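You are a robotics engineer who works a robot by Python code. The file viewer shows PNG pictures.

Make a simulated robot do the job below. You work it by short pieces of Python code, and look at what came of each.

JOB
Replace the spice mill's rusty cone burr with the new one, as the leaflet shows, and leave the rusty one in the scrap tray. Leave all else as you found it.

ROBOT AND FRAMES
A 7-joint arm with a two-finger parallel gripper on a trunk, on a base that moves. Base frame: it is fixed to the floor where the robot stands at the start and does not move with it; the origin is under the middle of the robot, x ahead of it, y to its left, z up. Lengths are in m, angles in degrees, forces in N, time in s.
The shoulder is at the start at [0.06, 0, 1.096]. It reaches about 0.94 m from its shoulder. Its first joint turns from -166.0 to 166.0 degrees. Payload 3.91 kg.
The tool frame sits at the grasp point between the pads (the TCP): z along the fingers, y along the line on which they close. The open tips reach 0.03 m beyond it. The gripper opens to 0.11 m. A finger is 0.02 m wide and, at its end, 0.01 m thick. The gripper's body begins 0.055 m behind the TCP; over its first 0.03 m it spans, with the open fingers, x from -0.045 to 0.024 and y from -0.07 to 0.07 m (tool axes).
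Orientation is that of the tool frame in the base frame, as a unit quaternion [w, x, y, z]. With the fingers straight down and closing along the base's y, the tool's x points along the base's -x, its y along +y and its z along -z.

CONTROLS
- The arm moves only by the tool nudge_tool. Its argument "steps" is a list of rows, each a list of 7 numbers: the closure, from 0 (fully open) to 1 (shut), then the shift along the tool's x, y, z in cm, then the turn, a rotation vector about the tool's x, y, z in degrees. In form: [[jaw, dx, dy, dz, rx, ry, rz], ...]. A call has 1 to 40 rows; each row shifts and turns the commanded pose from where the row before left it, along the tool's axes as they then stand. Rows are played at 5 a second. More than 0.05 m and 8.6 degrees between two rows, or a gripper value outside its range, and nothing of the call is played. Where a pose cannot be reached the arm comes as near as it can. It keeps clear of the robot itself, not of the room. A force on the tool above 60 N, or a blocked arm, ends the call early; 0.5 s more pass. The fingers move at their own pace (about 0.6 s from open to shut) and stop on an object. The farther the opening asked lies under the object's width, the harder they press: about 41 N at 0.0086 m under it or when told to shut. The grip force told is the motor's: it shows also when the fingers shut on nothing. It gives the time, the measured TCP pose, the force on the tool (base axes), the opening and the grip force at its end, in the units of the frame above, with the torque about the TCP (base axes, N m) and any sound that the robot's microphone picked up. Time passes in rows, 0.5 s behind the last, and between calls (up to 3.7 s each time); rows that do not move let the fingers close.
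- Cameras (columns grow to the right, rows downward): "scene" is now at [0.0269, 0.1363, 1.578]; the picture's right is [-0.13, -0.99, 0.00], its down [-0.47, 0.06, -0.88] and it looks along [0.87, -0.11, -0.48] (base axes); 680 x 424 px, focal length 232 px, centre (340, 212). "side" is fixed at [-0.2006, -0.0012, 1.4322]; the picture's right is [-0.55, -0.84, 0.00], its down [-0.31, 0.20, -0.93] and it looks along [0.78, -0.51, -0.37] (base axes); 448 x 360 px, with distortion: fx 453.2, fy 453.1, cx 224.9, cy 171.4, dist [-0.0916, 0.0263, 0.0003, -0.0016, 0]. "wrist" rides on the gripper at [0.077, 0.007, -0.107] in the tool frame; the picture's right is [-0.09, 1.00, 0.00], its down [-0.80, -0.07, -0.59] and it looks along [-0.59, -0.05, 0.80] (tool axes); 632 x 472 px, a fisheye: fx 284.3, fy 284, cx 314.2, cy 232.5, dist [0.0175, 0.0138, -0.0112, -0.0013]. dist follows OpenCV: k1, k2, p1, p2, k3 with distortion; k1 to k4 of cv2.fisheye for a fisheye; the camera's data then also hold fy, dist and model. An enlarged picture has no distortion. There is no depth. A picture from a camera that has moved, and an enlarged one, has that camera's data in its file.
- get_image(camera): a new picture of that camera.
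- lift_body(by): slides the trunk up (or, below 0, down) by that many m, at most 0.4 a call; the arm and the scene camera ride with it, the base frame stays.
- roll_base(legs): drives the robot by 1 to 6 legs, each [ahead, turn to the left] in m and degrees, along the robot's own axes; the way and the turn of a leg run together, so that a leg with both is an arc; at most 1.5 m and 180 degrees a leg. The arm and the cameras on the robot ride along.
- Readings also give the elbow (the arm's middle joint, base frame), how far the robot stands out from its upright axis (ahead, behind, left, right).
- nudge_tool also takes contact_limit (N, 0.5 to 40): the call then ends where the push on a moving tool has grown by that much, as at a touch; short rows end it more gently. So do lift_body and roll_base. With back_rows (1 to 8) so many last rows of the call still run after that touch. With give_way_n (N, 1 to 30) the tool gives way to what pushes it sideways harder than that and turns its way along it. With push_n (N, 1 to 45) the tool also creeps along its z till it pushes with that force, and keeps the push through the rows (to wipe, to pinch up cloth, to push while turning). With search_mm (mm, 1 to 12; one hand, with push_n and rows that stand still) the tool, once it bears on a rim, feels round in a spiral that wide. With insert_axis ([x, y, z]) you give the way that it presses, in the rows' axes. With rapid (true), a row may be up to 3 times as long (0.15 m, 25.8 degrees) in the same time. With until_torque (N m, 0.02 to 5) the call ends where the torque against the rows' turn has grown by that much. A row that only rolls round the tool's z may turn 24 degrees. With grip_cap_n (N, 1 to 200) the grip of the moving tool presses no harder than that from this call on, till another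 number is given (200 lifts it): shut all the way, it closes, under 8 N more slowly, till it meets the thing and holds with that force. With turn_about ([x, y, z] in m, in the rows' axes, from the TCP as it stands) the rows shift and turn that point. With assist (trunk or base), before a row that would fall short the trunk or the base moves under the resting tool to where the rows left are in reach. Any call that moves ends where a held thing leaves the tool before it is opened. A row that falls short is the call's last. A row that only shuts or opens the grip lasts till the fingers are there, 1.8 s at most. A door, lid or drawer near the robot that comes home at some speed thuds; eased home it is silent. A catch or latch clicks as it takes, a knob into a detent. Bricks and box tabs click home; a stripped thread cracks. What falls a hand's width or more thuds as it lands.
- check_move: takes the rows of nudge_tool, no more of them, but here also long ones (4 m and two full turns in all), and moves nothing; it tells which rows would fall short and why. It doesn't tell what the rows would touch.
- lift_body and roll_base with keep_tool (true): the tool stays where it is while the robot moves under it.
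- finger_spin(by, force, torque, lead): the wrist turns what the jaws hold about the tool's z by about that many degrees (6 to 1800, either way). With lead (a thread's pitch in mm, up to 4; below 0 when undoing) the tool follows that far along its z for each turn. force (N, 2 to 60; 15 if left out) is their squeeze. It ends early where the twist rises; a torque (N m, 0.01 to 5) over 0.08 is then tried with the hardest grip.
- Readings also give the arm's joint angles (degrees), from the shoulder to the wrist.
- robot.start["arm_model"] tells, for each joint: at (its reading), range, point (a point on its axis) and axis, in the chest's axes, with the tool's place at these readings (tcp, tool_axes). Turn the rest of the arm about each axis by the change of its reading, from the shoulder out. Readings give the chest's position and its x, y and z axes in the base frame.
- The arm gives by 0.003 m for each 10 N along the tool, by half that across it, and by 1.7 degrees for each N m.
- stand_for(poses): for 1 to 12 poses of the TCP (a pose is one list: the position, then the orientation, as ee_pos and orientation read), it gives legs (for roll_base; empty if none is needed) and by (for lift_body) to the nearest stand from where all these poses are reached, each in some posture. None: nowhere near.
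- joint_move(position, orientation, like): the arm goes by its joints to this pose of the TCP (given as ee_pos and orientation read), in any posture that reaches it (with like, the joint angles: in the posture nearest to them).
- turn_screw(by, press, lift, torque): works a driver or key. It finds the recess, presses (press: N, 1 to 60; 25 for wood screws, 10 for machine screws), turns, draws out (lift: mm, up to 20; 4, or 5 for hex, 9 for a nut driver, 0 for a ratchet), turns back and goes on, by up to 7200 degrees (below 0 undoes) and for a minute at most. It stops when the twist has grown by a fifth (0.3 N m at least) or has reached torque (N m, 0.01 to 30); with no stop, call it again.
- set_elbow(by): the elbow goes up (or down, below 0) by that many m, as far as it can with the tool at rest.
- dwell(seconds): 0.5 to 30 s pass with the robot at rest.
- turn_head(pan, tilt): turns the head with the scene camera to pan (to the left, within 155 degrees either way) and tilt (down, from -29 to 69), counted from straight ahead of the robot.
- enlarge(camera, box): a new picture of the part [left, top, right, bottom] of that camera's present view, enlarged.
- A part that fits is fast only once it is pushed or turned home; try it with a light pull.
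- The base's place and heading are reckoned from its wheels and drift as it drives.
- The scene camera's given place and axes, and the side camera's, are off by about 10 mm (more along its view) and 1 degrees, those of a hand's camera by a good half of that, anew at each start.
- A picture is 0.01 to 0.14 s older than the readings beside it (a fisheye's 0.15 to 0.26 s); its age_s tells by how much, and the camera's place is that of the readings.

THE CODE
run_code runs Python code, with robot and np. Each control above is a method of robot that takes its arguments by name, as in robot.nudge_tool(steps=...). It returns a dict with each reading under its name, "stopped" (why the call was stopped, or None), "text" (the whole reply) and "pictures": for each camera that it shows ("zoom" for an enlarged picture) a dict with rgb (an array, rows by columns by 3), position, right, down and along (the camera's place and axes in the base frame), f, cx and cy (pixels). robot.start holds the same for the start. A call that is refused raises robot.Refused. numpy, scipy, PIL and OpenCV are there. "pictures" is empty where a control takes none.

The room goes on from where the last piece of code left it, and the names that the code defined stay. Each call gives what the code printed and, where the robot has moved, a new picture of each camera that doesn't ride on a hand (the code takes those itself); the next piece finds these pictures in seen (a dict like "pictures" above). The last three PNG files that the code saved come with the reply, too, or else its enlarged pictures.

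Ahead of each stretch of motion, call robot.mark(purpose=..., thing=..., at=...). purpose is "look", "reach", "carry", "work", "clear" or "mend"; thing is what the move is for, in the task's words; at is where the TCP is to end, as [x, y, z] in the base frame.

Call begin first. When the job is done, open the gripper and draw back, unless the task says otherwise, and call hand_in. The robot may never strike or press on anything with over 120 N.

Request:
begin()

```text
The code runs in /workdir/runs/start0.
t: 0.0
ee_pos: [0.2149, -0.3923, 1.1773]
orientation: [0.0, 0.0, 1.0, 0.0]
contact_force: [-0.3, 0.8, 0.0]
moment: [0.02, 0.01, -0.01]
gripper_width: 0.1099
gripper_force: 0.0
joint angles: [20.8, 10.1, -53.6, 104.1, 8.6, 70.1, -76.9]
elbow: [0.1318, -0.0588, 1.4678]
trunk travel left (down, up): [-0.541, 0.069]
robot x, y, heading: [0.0019, 0.002, -0.0]
stands out: [0.261, 0.25, 0.258, 0.462]
chest position: [-0.0001, -0.0008, 1.0965]
chest axes: [[1.0, 0.0, 0.0], [0.0, 1.0, 0.0], [0.0, 0.0, 1.0]]
head pan, tilt: [-7.5, 28.5]
at 0 s; pictures: scene, side
```

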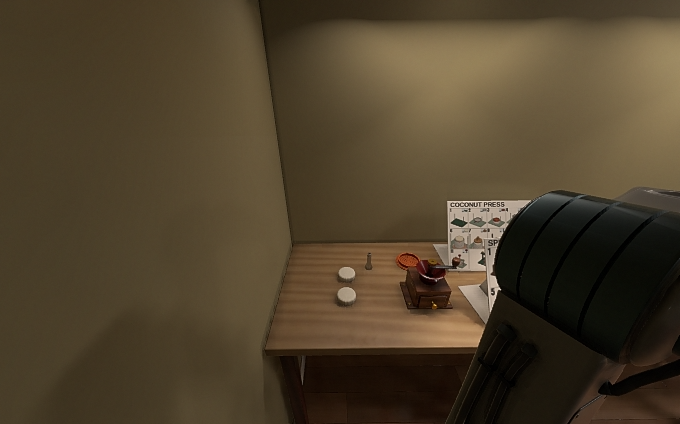

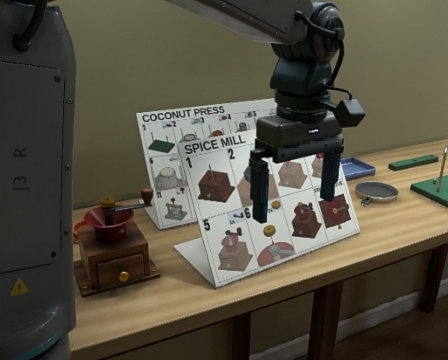

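```python
from PIL import Image
import json
print(robot.start.keys())
print(robot.start['arm_model'])
def save(p,name,scale=1):
    im=Image.fromarray(np.asarray(p['rgb']).astype(np.uint8))
    if scale!=1: im=im.resize((int(im.width*scale),int(im.height*scale)),Image.LANCZOS)
    im.save(name)
r=robot.enlarge(camera='side',box=[170,120,370,300]); z=r['pictures']['zoom']; print({k:(v if k!='rgb' else v.shape) for k,v in z.items()}); save(z,'a.png')
r=robot.enlarge(camera='scene',box=[320,230,480,330]); z=r['pictures']['zoom']; save(z,'b.png')
r=robot.get_image(camera='wrist'); z=r['pictures']['wrist']; save(z,'c.png',1.5);print({k:(v if k!='rgb' else v.shape) for k,v in z.items()})
```

```text
dict_keys(['stopped', 'text', 't', 'ee_pos', 'orientation', 'contact_force', 'moment', 'gripper_width', 'gripper_force', 'joint angles', 'elbow', 'trunk travel left (down, up)', 'robot x, y, heading', 'stands out', 'chest position', 'chest axes', 'head pan, tilt', 'pictures', 'arm_model'])
{'at': [20.83, 10.08, -53.57, 104.08, 8.62, 70.1, -76.94], 'range': [[-164.0, 164.0], [-84.0, 118.0], [-147.0, 147.0], [2.0, 147.0], [-164.0, 164.0], [-115.0, 115.0], [-172.0, 172.0]], 'point': [[0.06, 0.0, -0.1599], [0.06, 0.0, 0.0001], [0.0786, -0.0071, 0.1123], [0.132, -0.0599, 0.3703], [0.1642, -0.1736, 0.3673], [0.2148, -0.3916, 0.2863], [0.2148, -0.3916, 0.2163]], 'axis': [[0.0, 0.0, -1.0], [0.3556, 0.9346, 0.0], [0.1635, -0.0622, 0.9846], [0.9516, 0.2732, -0.1408], [0.2126, -0.916, -0.3402], [0.9741, 0.2261, 0.0001], [0.0001, -0.0001, -1.0]], 'slides': [False, False, False, False, False, False, False], 'tcp': [0.2148, -0.3916, 0.0813], 'tool_axes': [[-1.0, -0.0001, -0.0001], [-0.0001, 1.0, -0.0001], [0.0001, -0.0001, -1.0]]}
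{'position': array([-2.0060e-01, -1.2000e-03,  1.4322e+00]), 'right': array([-0.549 , -0.8358,  0.    ]), 'down': array([-0.3093,  0.2032, -0.929 ]), 'along': array([ 0.7765, -0.51  , -0.3701]), 'f': 888.2, 'cx': 133.3, 'cy': 101.9, 'age_s': 0.082, 'rgb': (358, 448, 3)}
{'position': array([ 0.137 , -0.3828,  1.2842]), 'right': array([8.730e-02, 9.962e-01, 7.000e-04]), 'down': array([ 0.801 , -0.0706,  0.5945]), 'along': array([ 0.5922, -0.0513, -0.8041]), 'f': 284.3, 'cx': 314.2, 'cy': 232.5, 'fy': 284.0, 'dist': array([ 0.0175,  0.0138, -0.0112, -0.0013]), 'model': 'fisheye', 'age_s': 0.226, 'rgb': (472, 632, 3)}
at 0 s; pictures: a.png, b.png, c.png
```

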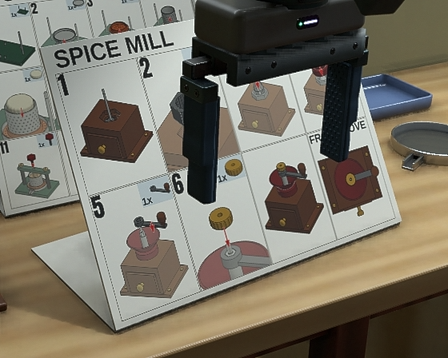

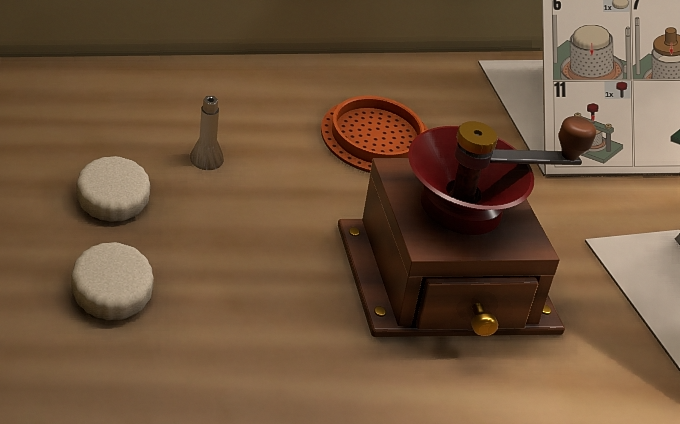

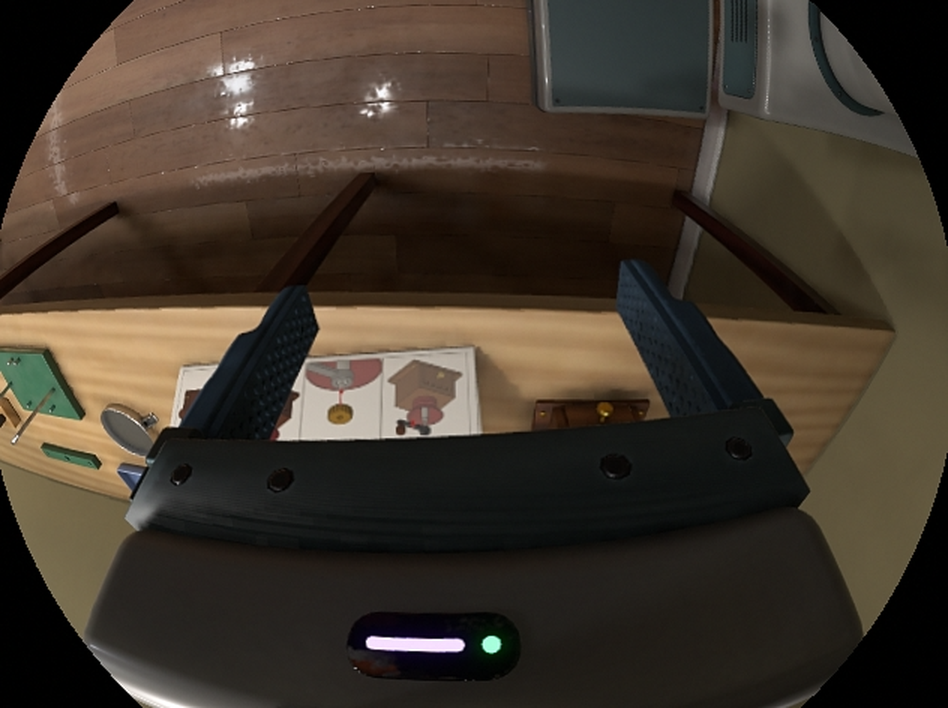

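```python
def zoom(cam,box,name=None,scale=2):
    r=robot.enlarge(camera=cam,box=list(box)); z=r['pictures']['zoom']
    if name: save(z,name,scale)
    return z
zoom('side',[180,135,280,215],'a.png')
zoom('side',[195,205,295,285],'b.png')
zoom('side',[270,140,380,260],'c.png')
```

```text
at 0 s; pictures: a.png, b.png, c.png
```

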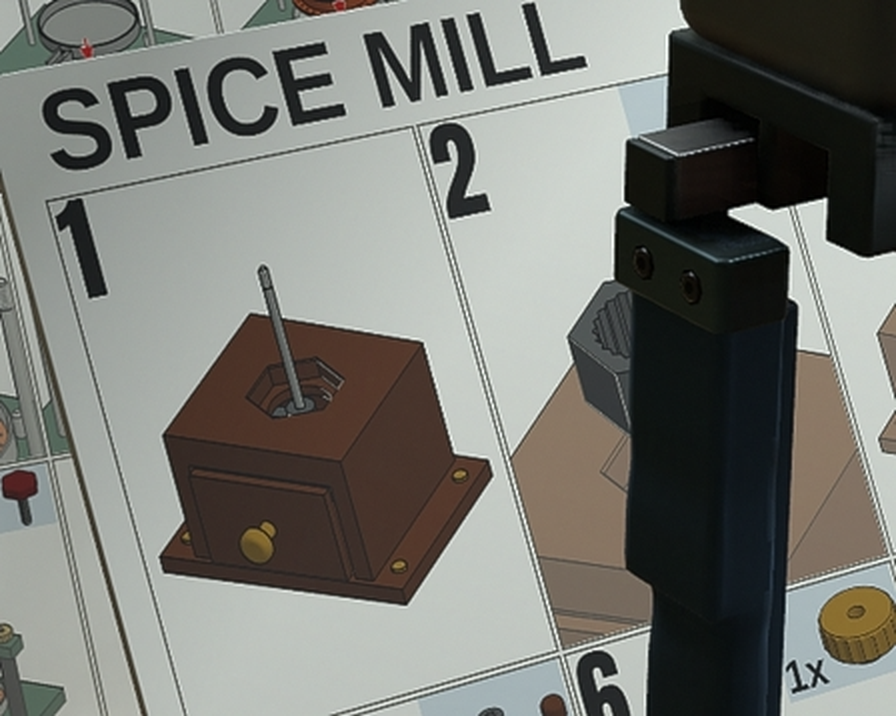

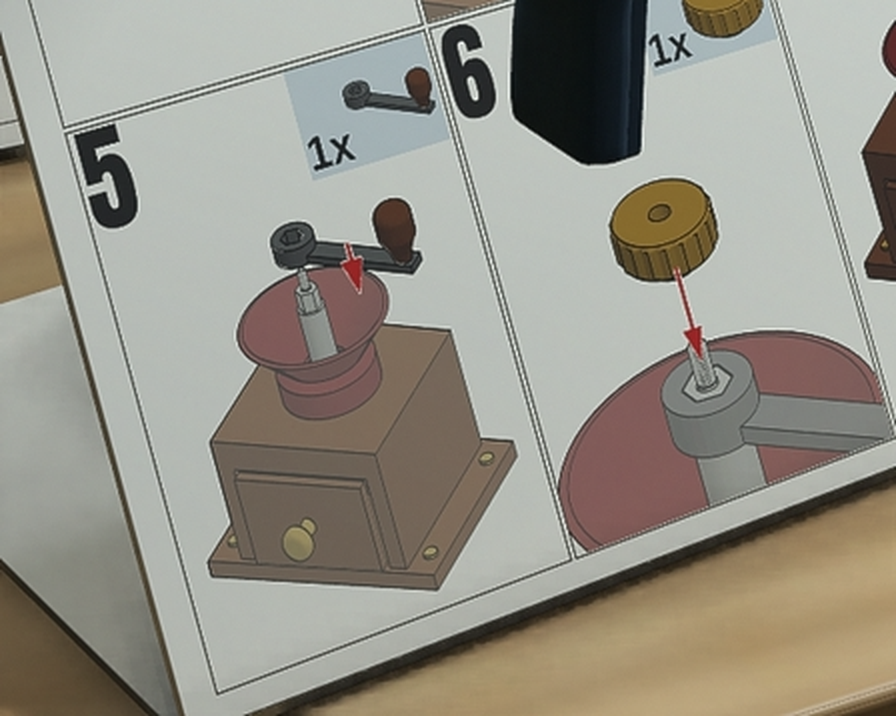

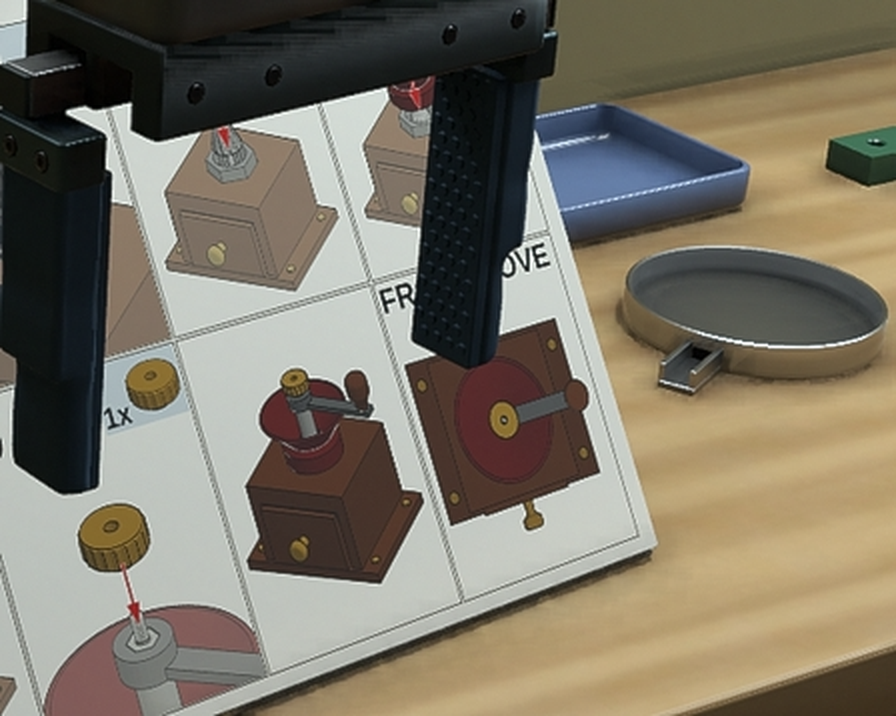

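```python
zoom('side',[70,180,180,300],'a.png')
zoom('side',[330,130,448,225],'b.png')
zoom('scene',[395,245,475,315],'c.png',1.5)
```

```text
at 0 s; pictures: a.png, b.png, c.png
```

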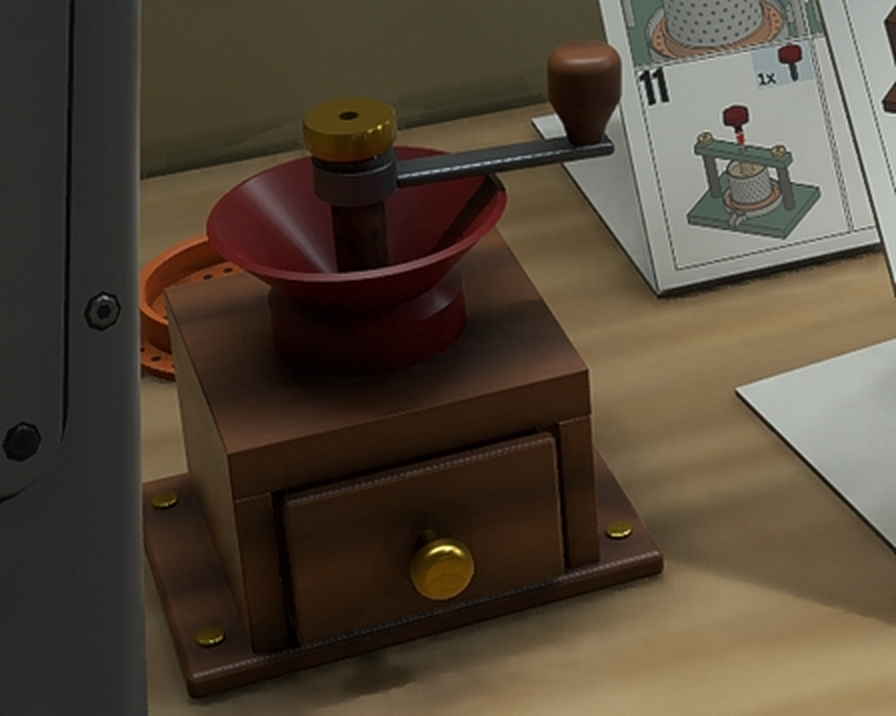

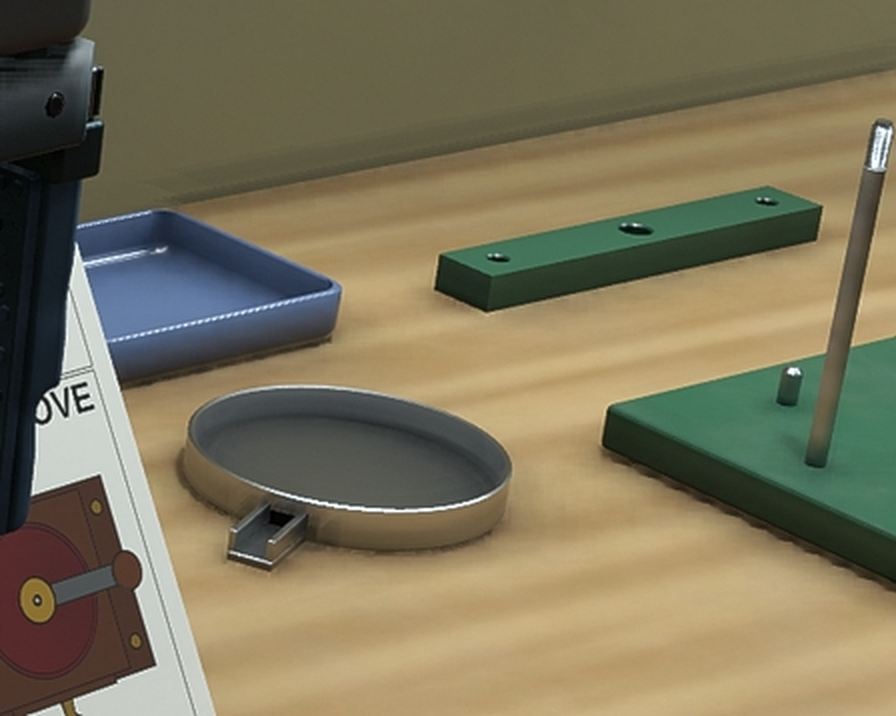

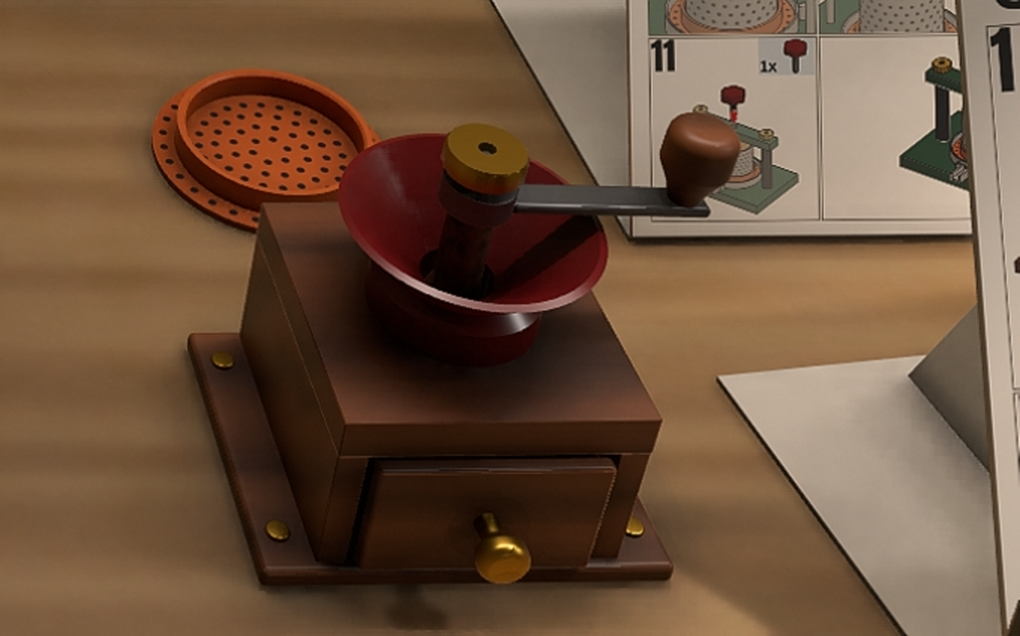

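```python
import cv2
from scipy.spatial.transform import Rotation as Rot
np.set_printoptions(precision=4,suppress=True)
def ray(p,u,v,scale=1):
    u=(u+0.5)/scale-0.5; v=(v+0.5)/scale-0.5
    f=p['f']; fy=p.get('fy',f)
    if p.get('dist') is not None and np.any(p['dist']):
        K=np.array([[f,0,p['cx']],[0,fy,p['cy']],[0,0,1.]])
        pt=np.array([[[u,v]]],float)
        if p.get('model')=='fisheye': x,y=cv2.fisheye.undistortPoints(pt,K,np.array(p['dist'],float))[0,0]
        else: x,y=cv2.undistortPoints(pt,K,np.array(p['dist'],float))[0,0]
    else: x,y=(u-p['cx'])/f,(v-p['cy'])/fy
    d=x*np.array(p['right'])+y*np.array(p['down'])+np.array(p['along'])
    return np.array(p['position'],float),d/np.linalg.norm(d)
def tri(*rays):
    A=np.zeros((3,3));b=np.zeros(3)
    for o,d in rays:
        M=np.eye(3)-np.outer(d,d);A+=M;b+=M@o
    X=np.linalg.solve(A,b)
    return X,[float(np.linalg.norm(np.cross(X-o,d))) for o,d in rays]
def onz(r,z):
    o,d=r; return o+d*(z-o[2])/d[2]
def proj(p,X,scale=1):
    X=np.array(X,float)-p['position']; c=np.array([X@p['right'],X@p['down'],X@p['along']])
    f=p['f']; fy=p.get('fy',f)
    if p.get('dist') is not None and np.any(p['dist']):
        K=np.array([[f,0,p['cx']],[0,fy,p['cy']],[0,0,1.]])
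        if p.get('model')=='fisheye': uv=cv2.fisheye.projectPoints(c.reshape(1,1,3),np.zeros(3),np.zeros(3),K,np.array(p['dist'],float))[0][0,0]
        else: uv=cv2.projectPoints(c.reshape(1,1,3),np.zeros(3),np.zeros(3),K,np.array(p['dist'],float))[0][0,0]
    else: uv=np.array([p['cx']+f*c[0]/c[2],p['cy']+fy*c[1]/c[2]])
    return (uv+0.5)*scale-0.5
sd0=zoom('side',[70,180,180,300]); sc0=zoom('scene',[395,245,475,315])
for n,a,b in [('nut',(347,116),(487,148)),('knobtop',(583,52),(700,132)),('drawerknob',(443,570),(503,560)),('FLtop',(230,452),(345,423)),('FRtop',(587,371),(661,421)),('BLtop',(165,290),(262,204)),('screwFL',(209,636),(277,530)),('screwFR',(619,530),(634,526)),('screwBL',(163,498),(222,360)),('baseFL',(190,697),(262,585)),('baseFR',(663,572),(672,578))]:
    print(n,tri(ray(sd0,*a,2),ray(sc0,*b,1.5)))
print(robot.start['pictures']['scene'].keys())
```

```text
nut (array([ 0.5824, -0.2459,  1.062 ]), [0.0029276432233430604, 0.002927643223342951])
knobtop (array([ 0.577 , -0.3264,  1.0662]), [0.0016659115431239978, 0.0016659115431242183])
drawerknob (array([ 0.5053, -0.238 ,  0.9346]), [0.0037833065361947, 0.0037833065361947615])
FLtop (array([ 0.534 , -0.1832,  0.9817]), [0.003040452424206825, 0.003040452424206777])
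FRtop (array([ 0.5212, -0.298 ,  0.98  ]), [0.0033597355042438884, 0.0033597355042439313])
BLtop (array([ 0.6463, -0.1962,  0.9835]), [0.003511969858555986, 0.003511969858556173])
screwFL (array([ 0.5485, -0.1733,  0.9091]), [0.004095089559220718, 0.004095089559220523])
screwFR (array([ 0.5337, -0.3113,  0.9071]), [0.004347199336063176, 0.004347199336063444])
screwBL (array([ 0.632 , -0.183 ,  0.9119]), [0.003989681360360722, 0.00398968136036075])
baseFL (array([ 0.5306, -0.1611,  0.9018]), [0.004258272084757046, 0.0042582720847570985])
baseFR (array([ 0.5171, -0.3196,  0.8965]), [0.004537815135888097, 0.0045378151358881616])
dict_keys(['position', 'right', 'down', 'along', 'f', 'cx', 'cy', 'age_s', 'rgb'])
at 0 s; pictures: 011_zoom.png, 012_zoom.png
```

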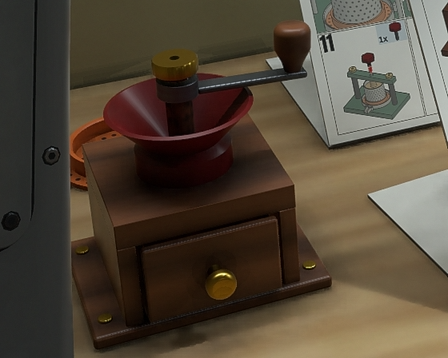

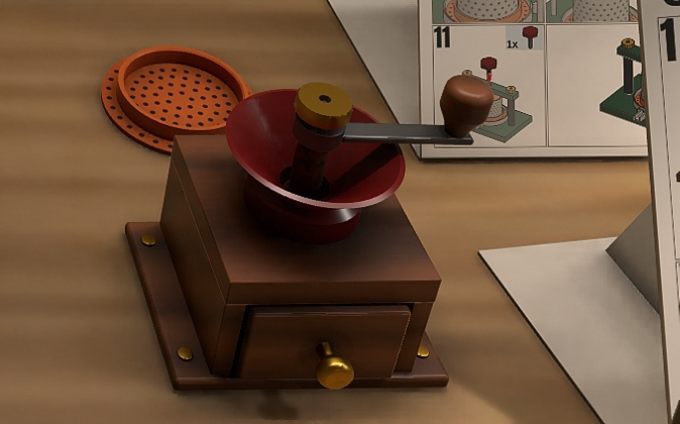

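```python
S=robot.start['pictures']['scene']; D=robot.start['pictures']['side']
zt=0.897
for n,a in [('newburr',(368.5,268)),('white1',(346,277)),('white2',(346,300)),('orange',(409,262)),('tblFL',(265,349)),('tblBL',(292,243)),('tblF',(470,348)),('leaflet back L',(458,286)),('cocoleaf back',(433,244)),('cocoleaf front',(448,271))]:
    print(n,onz(ray(S,*a),zt))
for n,a in [('leaf FL',(217,287)),('leaf FR',(360,232)),('leaf BL',(173,246)),('tray FR',(375,173)),('tray F',(345,179)),('tray BR',(352,160)),('pan',(377,195)),('bar',(412,166)),('tbl front',(448,237)),('tblfront2',(75,340))]:
    print(n,onz(ray(D,*a),zt))
zb=zoom('scene',[353,245,385,275],'a.png',1.5)
zoom('scene',[440,195,540,300],'b.png',1.5)
```

```text
newburr [ 0.7578 -0.0825  0.897 ]
white1 [0.718  0.0206 0.897 ]
white2 [0.6043 0.0382 0.897 ]
orange [ 0.7719 -0.2683  0.897 ]
tblFL [0.4596 0.3021 0.897 ]
tblBL [0.9818 0.2492 0.897 ]
tblF [ 0.3834 -0.2985  0.897 ]
leaflet back L [ 0.6137 -0.4022  0.897 ]
cocoleaf back [ 0.8831 -0.4365  0.897 ]
cocoleaf front [ 0.6964 -0.4082  0.897 ]
leaf FL [ 0.421  -0.3911  0.897 ]
leaf FR [ 0.414  -0.7943  0.897 ]
leaf BL [ 0.6054 -0.3902  0.897 ]
tray FR [ 0.6472 -1.1326  0.897 ]
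tray F [ 0.666  -1.0136  0.897 ]
tray BR [ 0.771  -1.1621  0.897 ]
pan [ 0.5322 -1.0016  0.897 ]
bar [ 0.6192 -1.2895  0.897 ]
tbl front [ 0.2769 -0.9518  0.897 ]
tblfront2 [ 0.4243 -0.1129  0.897 ]
at 0 s; pictures: a.png, b.png
```

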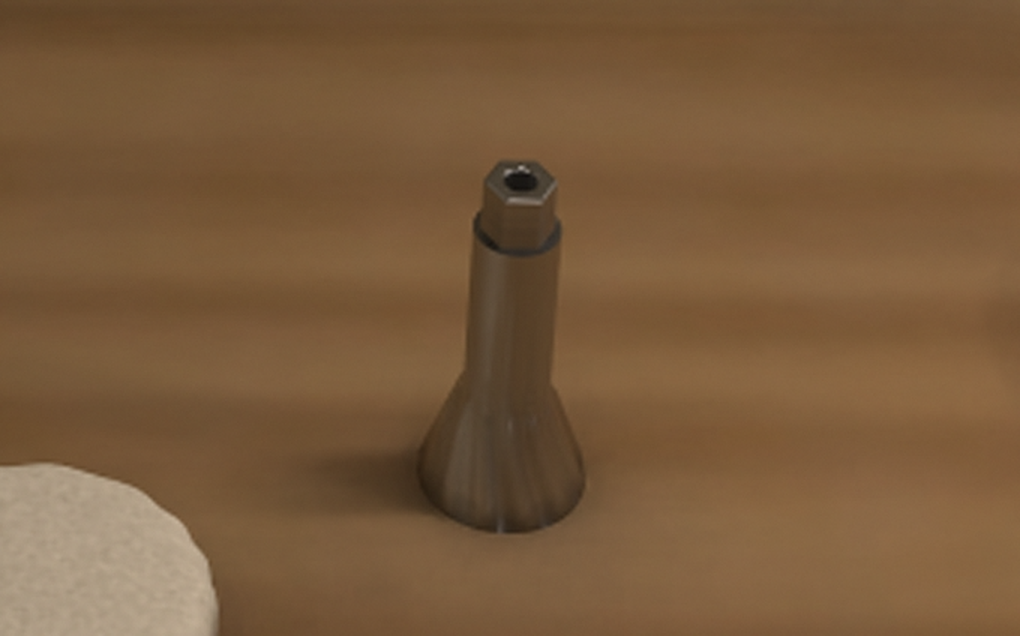

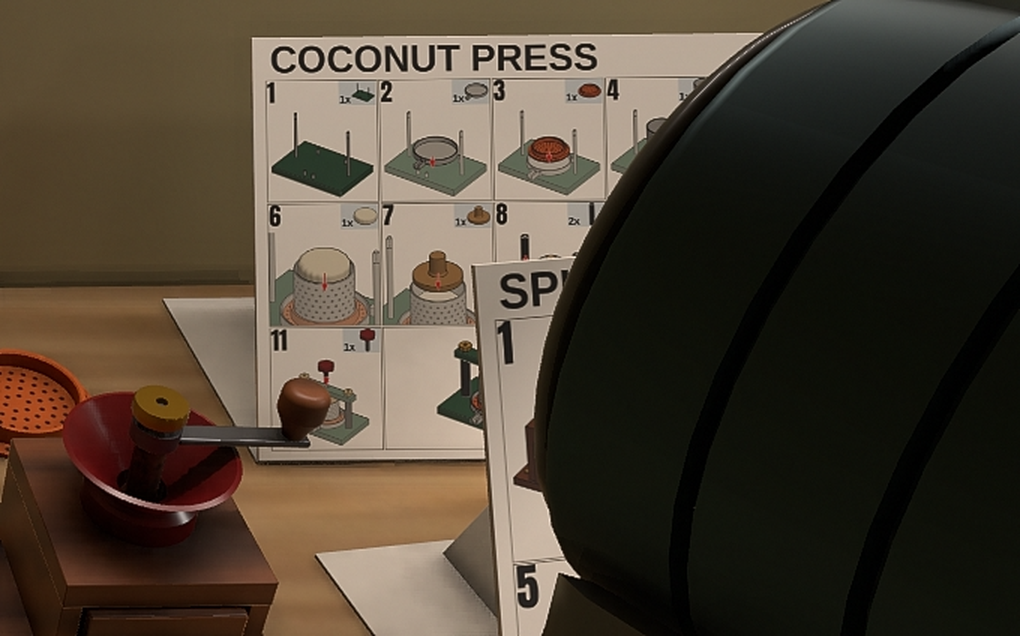

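```python
from scipy.spatial.transform import Slerp
from scipy.optimize import least_squares
def q2R(q): return Rot.from_quat([q[1],q[2],q[3],q[0]]).as_matrix()
def R2q(R):
    x,y,z,w=Rot.from_matrix(R).as_quat(); return [w,x,y,z]
def Rdown(az,tilt=0):
    # tool x points to azimuth az (deg); tilt>0 leans the fingers toward -x of the tool
    a=np.radians(az); x=np.array([np.cos(a),np.sin(a),0]); z=np.array([0,0,-1.]); R=np.c_[x,np.cross(z,x),z]
    return R@Rot.from_euler('y',-tilt,degrees=True).as_matrix()
class St: pass
st=St(); st.r=robot.start; st.p=np.array(robot.start['ee_pos'],float); st.R=q2R(robot.start['orientation']); st.jaw=0.0
def jaw_for(w): return float(np.clip(1-w/0.11,0,1))
def mkrows(poses,p=None,R=None):
    p=st.p.copy() if p is None else p; R=st.R.copy() if R is None else R; rows=[]
    for (pn,Rn,j) in poses:
        d=R.T@(np.array(pn)-p)*100; rv=Rot.from_matrix(R.T@Rn).as_rotvec(degrees=True)
        rows.append([float(j)]+[float(v) for v in d]+[float(v) for v in rv]); p=np.array(pn,float); R=Rn
    return rows
def path(way,R1=None,jaw=None,vmax=0.04,wmax=7.5,n=None,blend=0.04,rot=(0,1),jw=(0,1),p0=None,R0=None,j0=None):
    p0=st.p if p0 is None else p0; R0=st.R if R0 is None else R0; j0=st.jaw if j0 is None else j0
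    R1=R0 if R1 is None else R1; jaw=j0 if jaw is None else jaw
    P=[np.array(p0,float)]+[np.array(w,float) for w in way]; pts=[P[0]]
    for i in range(1,len(P)-1):
        a,b,c=P[i-1],P[i],P[i+1]; r=min(blend,np.linalg.norm(b-a)*(0.5 if i>1 else 0.9),np.linalg.norm(c-b)*(0.5 if i<len(P)-2 else 0.9))
        A=b+(a-b)/np.linalg.norm(a-b)*r; C=b+(c-b)/np.linalg.norm(c-b)*r
        for s in np.linspace(0,1,12): pts.append((1-s)**2*A+2*s*(1-s)*b+s*s*C)
    pts.append(P[-1]); pts=np.array(pts); L=np.r_[0,np.cumsum(np.linalg.norm(np.diff(pts,axis=0),axis=1))]
    rv=Rot.from_matrix(R0.T@R1).as_rotvec(); ang=np.degrees(np.linalg.norm(rv))
    def prof(n):
        k=np.arange(n)+0.5; ra=min(3,n/2); v=np.minimum(1,np.minimum(k,n-k)/ra); return np.cumsum(v)/v.sum()
    if n is None:
        n=1
        while True:
            m=np.diff(np.r_[0,prof(n)]).max()
            if m*L[-1]<=vmax and m*ang/(rot[1]-rot[0])<=wmax: break
            n+=1
    out=[]
    for s in prof(n):
        pp=np.array([np.interp(s*L[-1],L,pts[:,k]) for k in range(3)]) if L[-1]>1e-9 else P[0]
        sr=np.clip((s-rot[0])/(rot[1]-rot[0]),0,1); sj=np.clip((s-jw[0])/(jw[1]-jw[0]),0,1)
        out.append((pp,R0@Rot.from_rotvec(rv*sr).as_matrix(),j0+(jaw-j0)*sj))
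    return out
def show(r):
    R=q2R(r['orientation'])
    print('t',r.get('t'),'stopped',r.get('stopped'),'pos',r['ee_pos'],'az %.2f'%np.degrees(np.arctan2(R[1,0],R[0,0])),'z',R[:,2],'F',r['contact_force'],'M',r['moment'],'w',r['gripper_width'],'gf',r['gripper_force'],'\n  q',r['joint angles'],'elbow',r['elbow'],'chest',r['chest position'])
def sync(r):
    st.r=r; st.p=np.array(r['ee_pos'],float); st.R=q2R(r['orientation'])
def run(poses,**kw):
    r=robot.nudge_tool(steps=mkrows(poses),**kw); st.r=r; st.jaw=poses[-1][2]
    if r['stopped'] or any(k in kw for k in('push_n','give_way_n','search_mm')): sync(r); print(r['text'])
    else: st.p=np.array(poses[-1][0],float); st.R=poses[-1][1]
    show(r); return r
z1=zoom('side',[165,128,205,160]); z2=zoom('scene',[478,230,502,250])
print('leaflet top-left',tri(ray(D,175,139),ray(S,486.3,238.6)))
print('coco top-left',tri(ray(D,136,112),ray(S,447,201)))
print('base corner',onz(ray(robot.get_image(camera='wrist')['pictures']['wrist'],540,110,1.5),0.25))
ps=path([[0.44,-0.26,1.20],[0.582,-0.246,1.16]],Rdown(83),jaw_for(0.06),blend=0.1)
print(len(ps)); print(robot.check_move(steps=mkrows(ps))['text'])
```

```text
leaflet top-left (array([ 0.5409, -0.3757,  1.1716]), [0.0018898576128028612, 0.0018898576128027712])
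coco top-left (array([ 0.8273, -0.4155,  1.158 ]), [0.0013510754971253337, 0.0013510754971254883])
base corner [ 0.2282 -0.2314  0.25  ]
16
every row is in reach
at 0 s; pictures: scene, side, 015_zoom.png, 016_zoom.png
```

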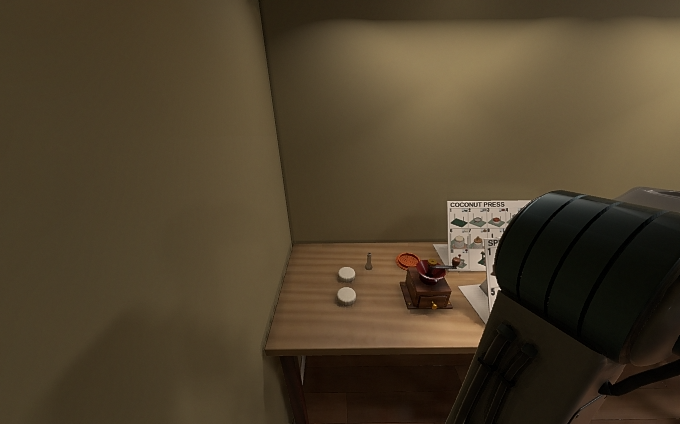

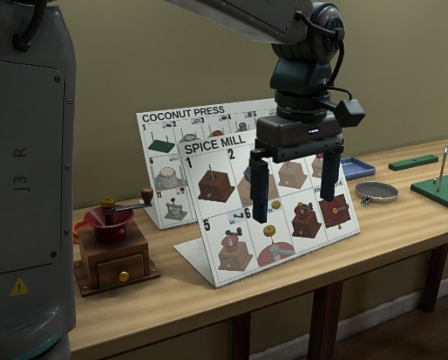

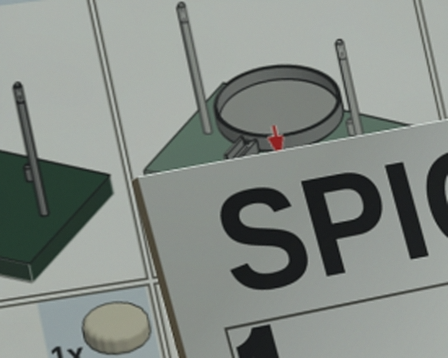

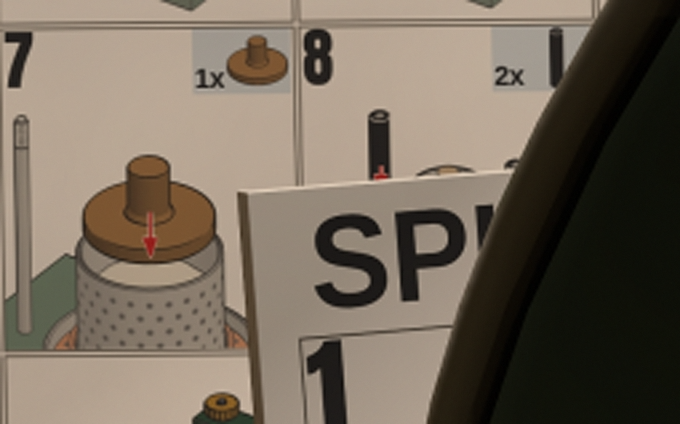

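```python
views={}
def wview(name,boxes=(),scale=1.5,fn='w.png'):
    r=robot.get_image(camera='wrist'); p=r['pictures']['wrist']
    ee=np.array(st.r['ee_pos'],float); R=q2R(st.r['orientation'])
    views[name]=dict(pic=p,ee=ee,R=R,zooms=[])
    if fn: save(p,fn,scale)
    return p
robot.mark(purpose='reach',thing='brass nut of the spice mill',at=[0.582,-0.246,1.08])
r=run(path([[0.36,-0.28,1.19],[0.51,-0.235,1.175]],Rdown(120),jaw_for(0.075),blend=0.1))
wview('a')
```

```text
t 3.0 stopped None pos [0.5086, -0.2343, 1.1748] az 119.74 z [-0.0013 -0.0062 -1.    ] F [1.0, 0.1, 0.2] M [-0.02, 0.07, 0.01] w 0.0753 gf 0.1 
  q [-6.0, 24.5, -46.4, 87.7, 17.8, 75.5, 17.9] elbow [0.2433, -0.0082, 1.4341] chest [-0.0, -0.0007, 1.0968]
at 3 s; pictures: scene, side, w.png
```

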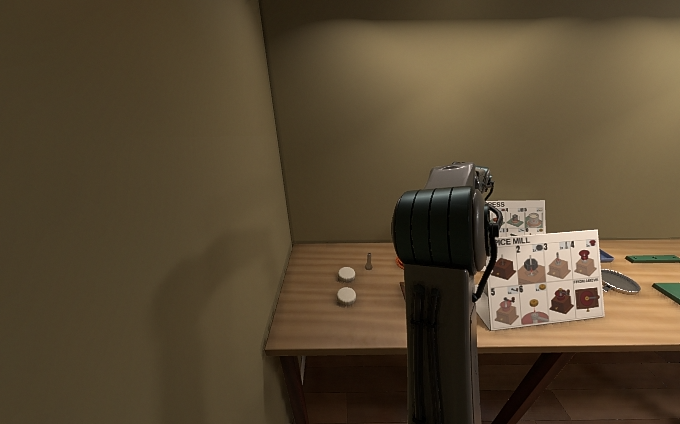

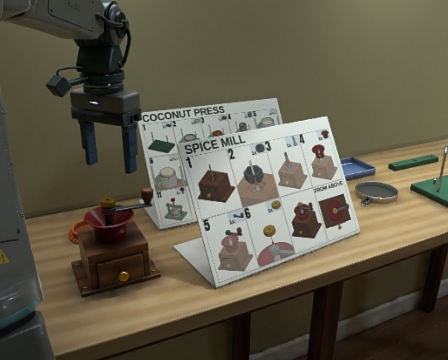

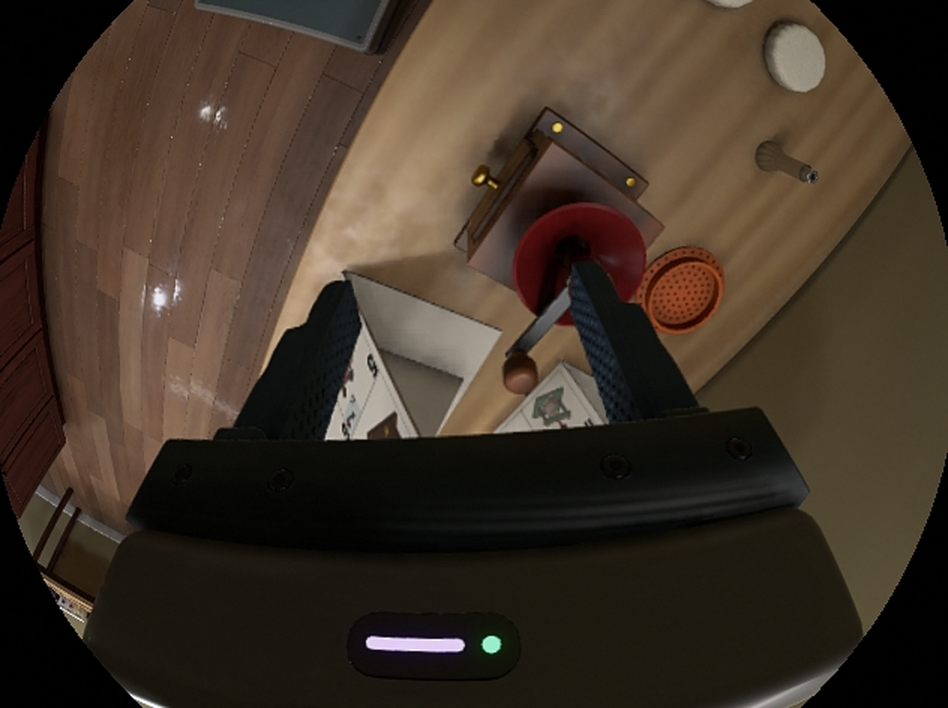

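```python
zoom('side',[225,135,285,205],'a.png')
zoom('side',[262,128,345,200],'b.png')
zoom('scene',[485,228,610,332],'c.png',1.8)
```

```text
at 3 s; pictures: a.png, b.png, c.png
```

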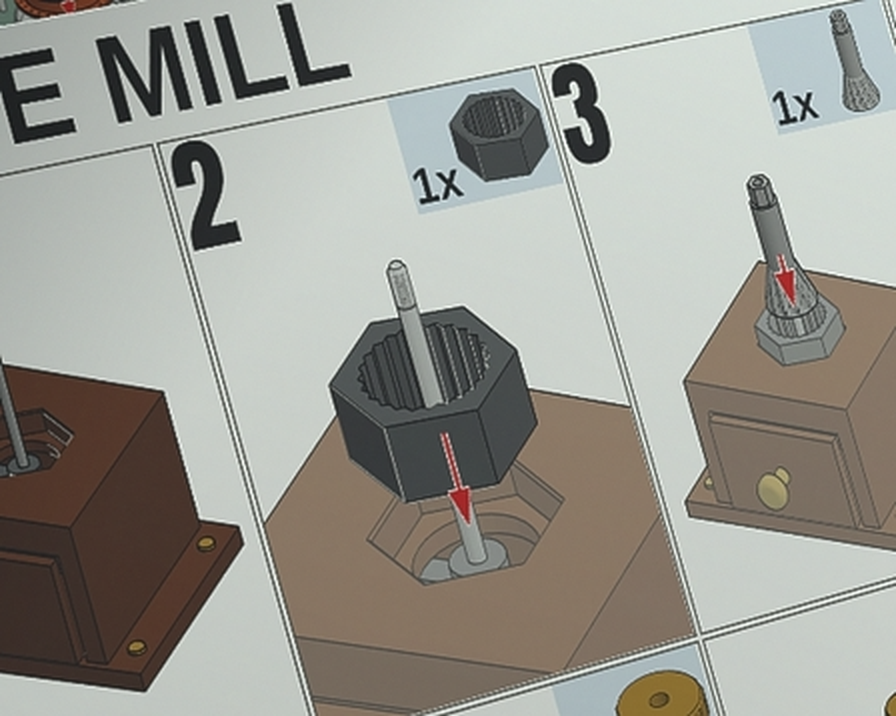

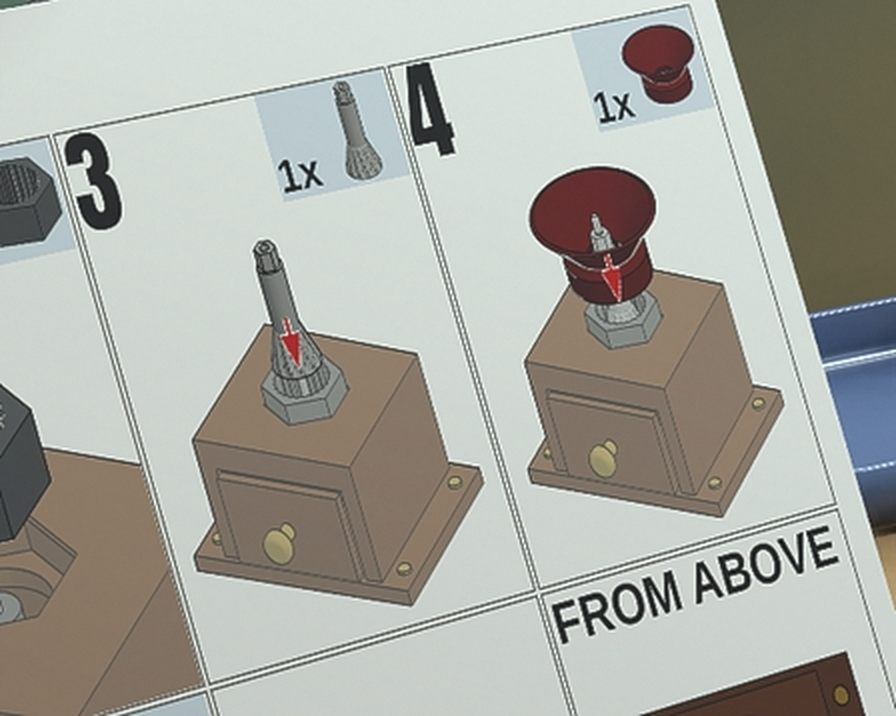

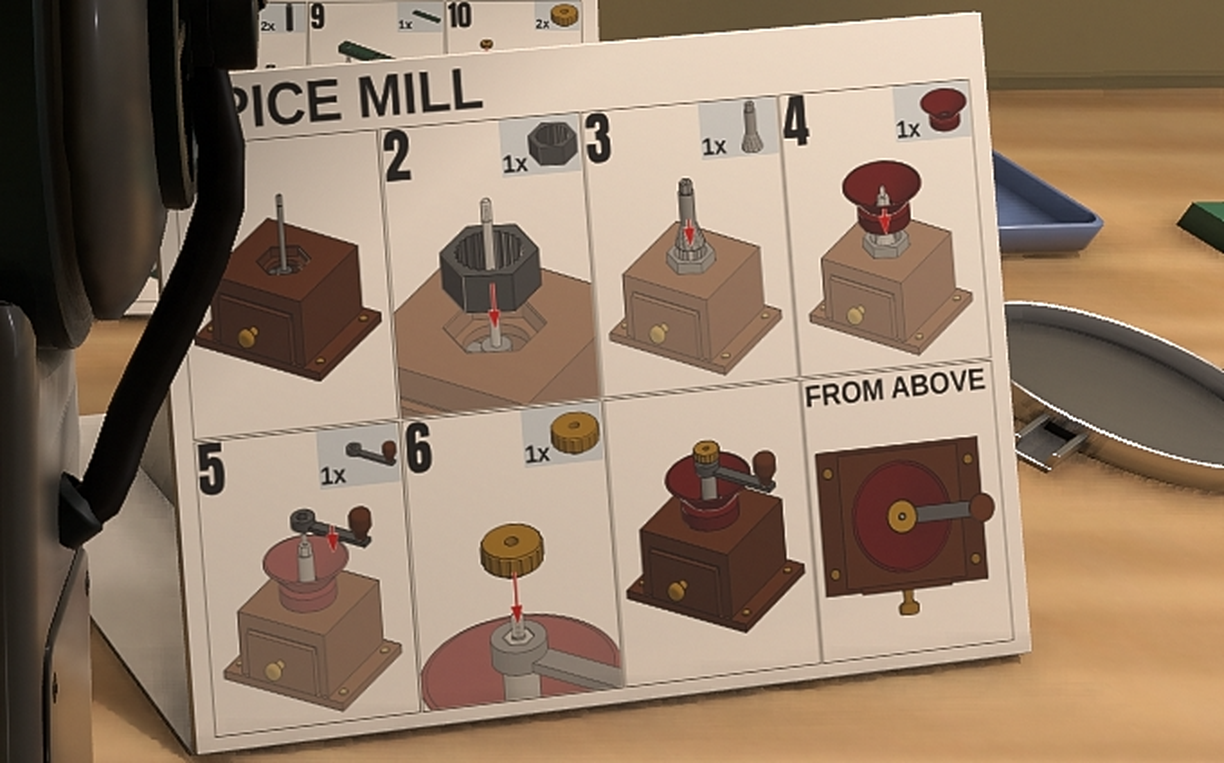

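```python
def wz(name,box,fn=None,scale=1.5):
    z=zoom('wrist',box,fn,scale); views[name]['zooms'].append(z); return z
z=wz('a',[295,60,455,180],'a.png'); print({k:(v if k!='rgb' else v.shape) for k,v in z.items()})
z=wz('a',[480,75,570,142],'b.png')
z=wz('a',[215,160,395,295],'c.png')
print({k:v for k,v in views['a']['pic'].items() if k!='rgb'})
```

```text
{'position': array([ 0.4762, -0.1628,  1.2807]), 'right': array([ 0.908 ,  0.419 , -0.0028]), 'down': array([ 0.3376, -0.7276,  0.5972]), 'along': array([ 0.2482, -0.5432, -0.802 ]), 'f': 910.3, 'cx': 69.5, 'cy': 745.6, 'age_s': 0.229, 'rgb': (632, 632, 3)}
{'position': array([ 0.4762, -0.1628,  1.2807]), 'right': array([ 0.908 ,  0.419 , -0.0028]), 'down': array([ 0.3376, -0.7276,  0.5972]), 'along': array([ 0.2482, -0.5432, -0.802 ]), 'f': 284.3, 'cx': 314.2, 'cy': 232.5, 'fy': 284.0, 'dist': array([ 0.0175,  0.0138, -0.0112, -0.0013]), 'model': 'fisheye', 'age_s': 0.229}
at 3 s; pictures: a.png, b.png, c.png
```

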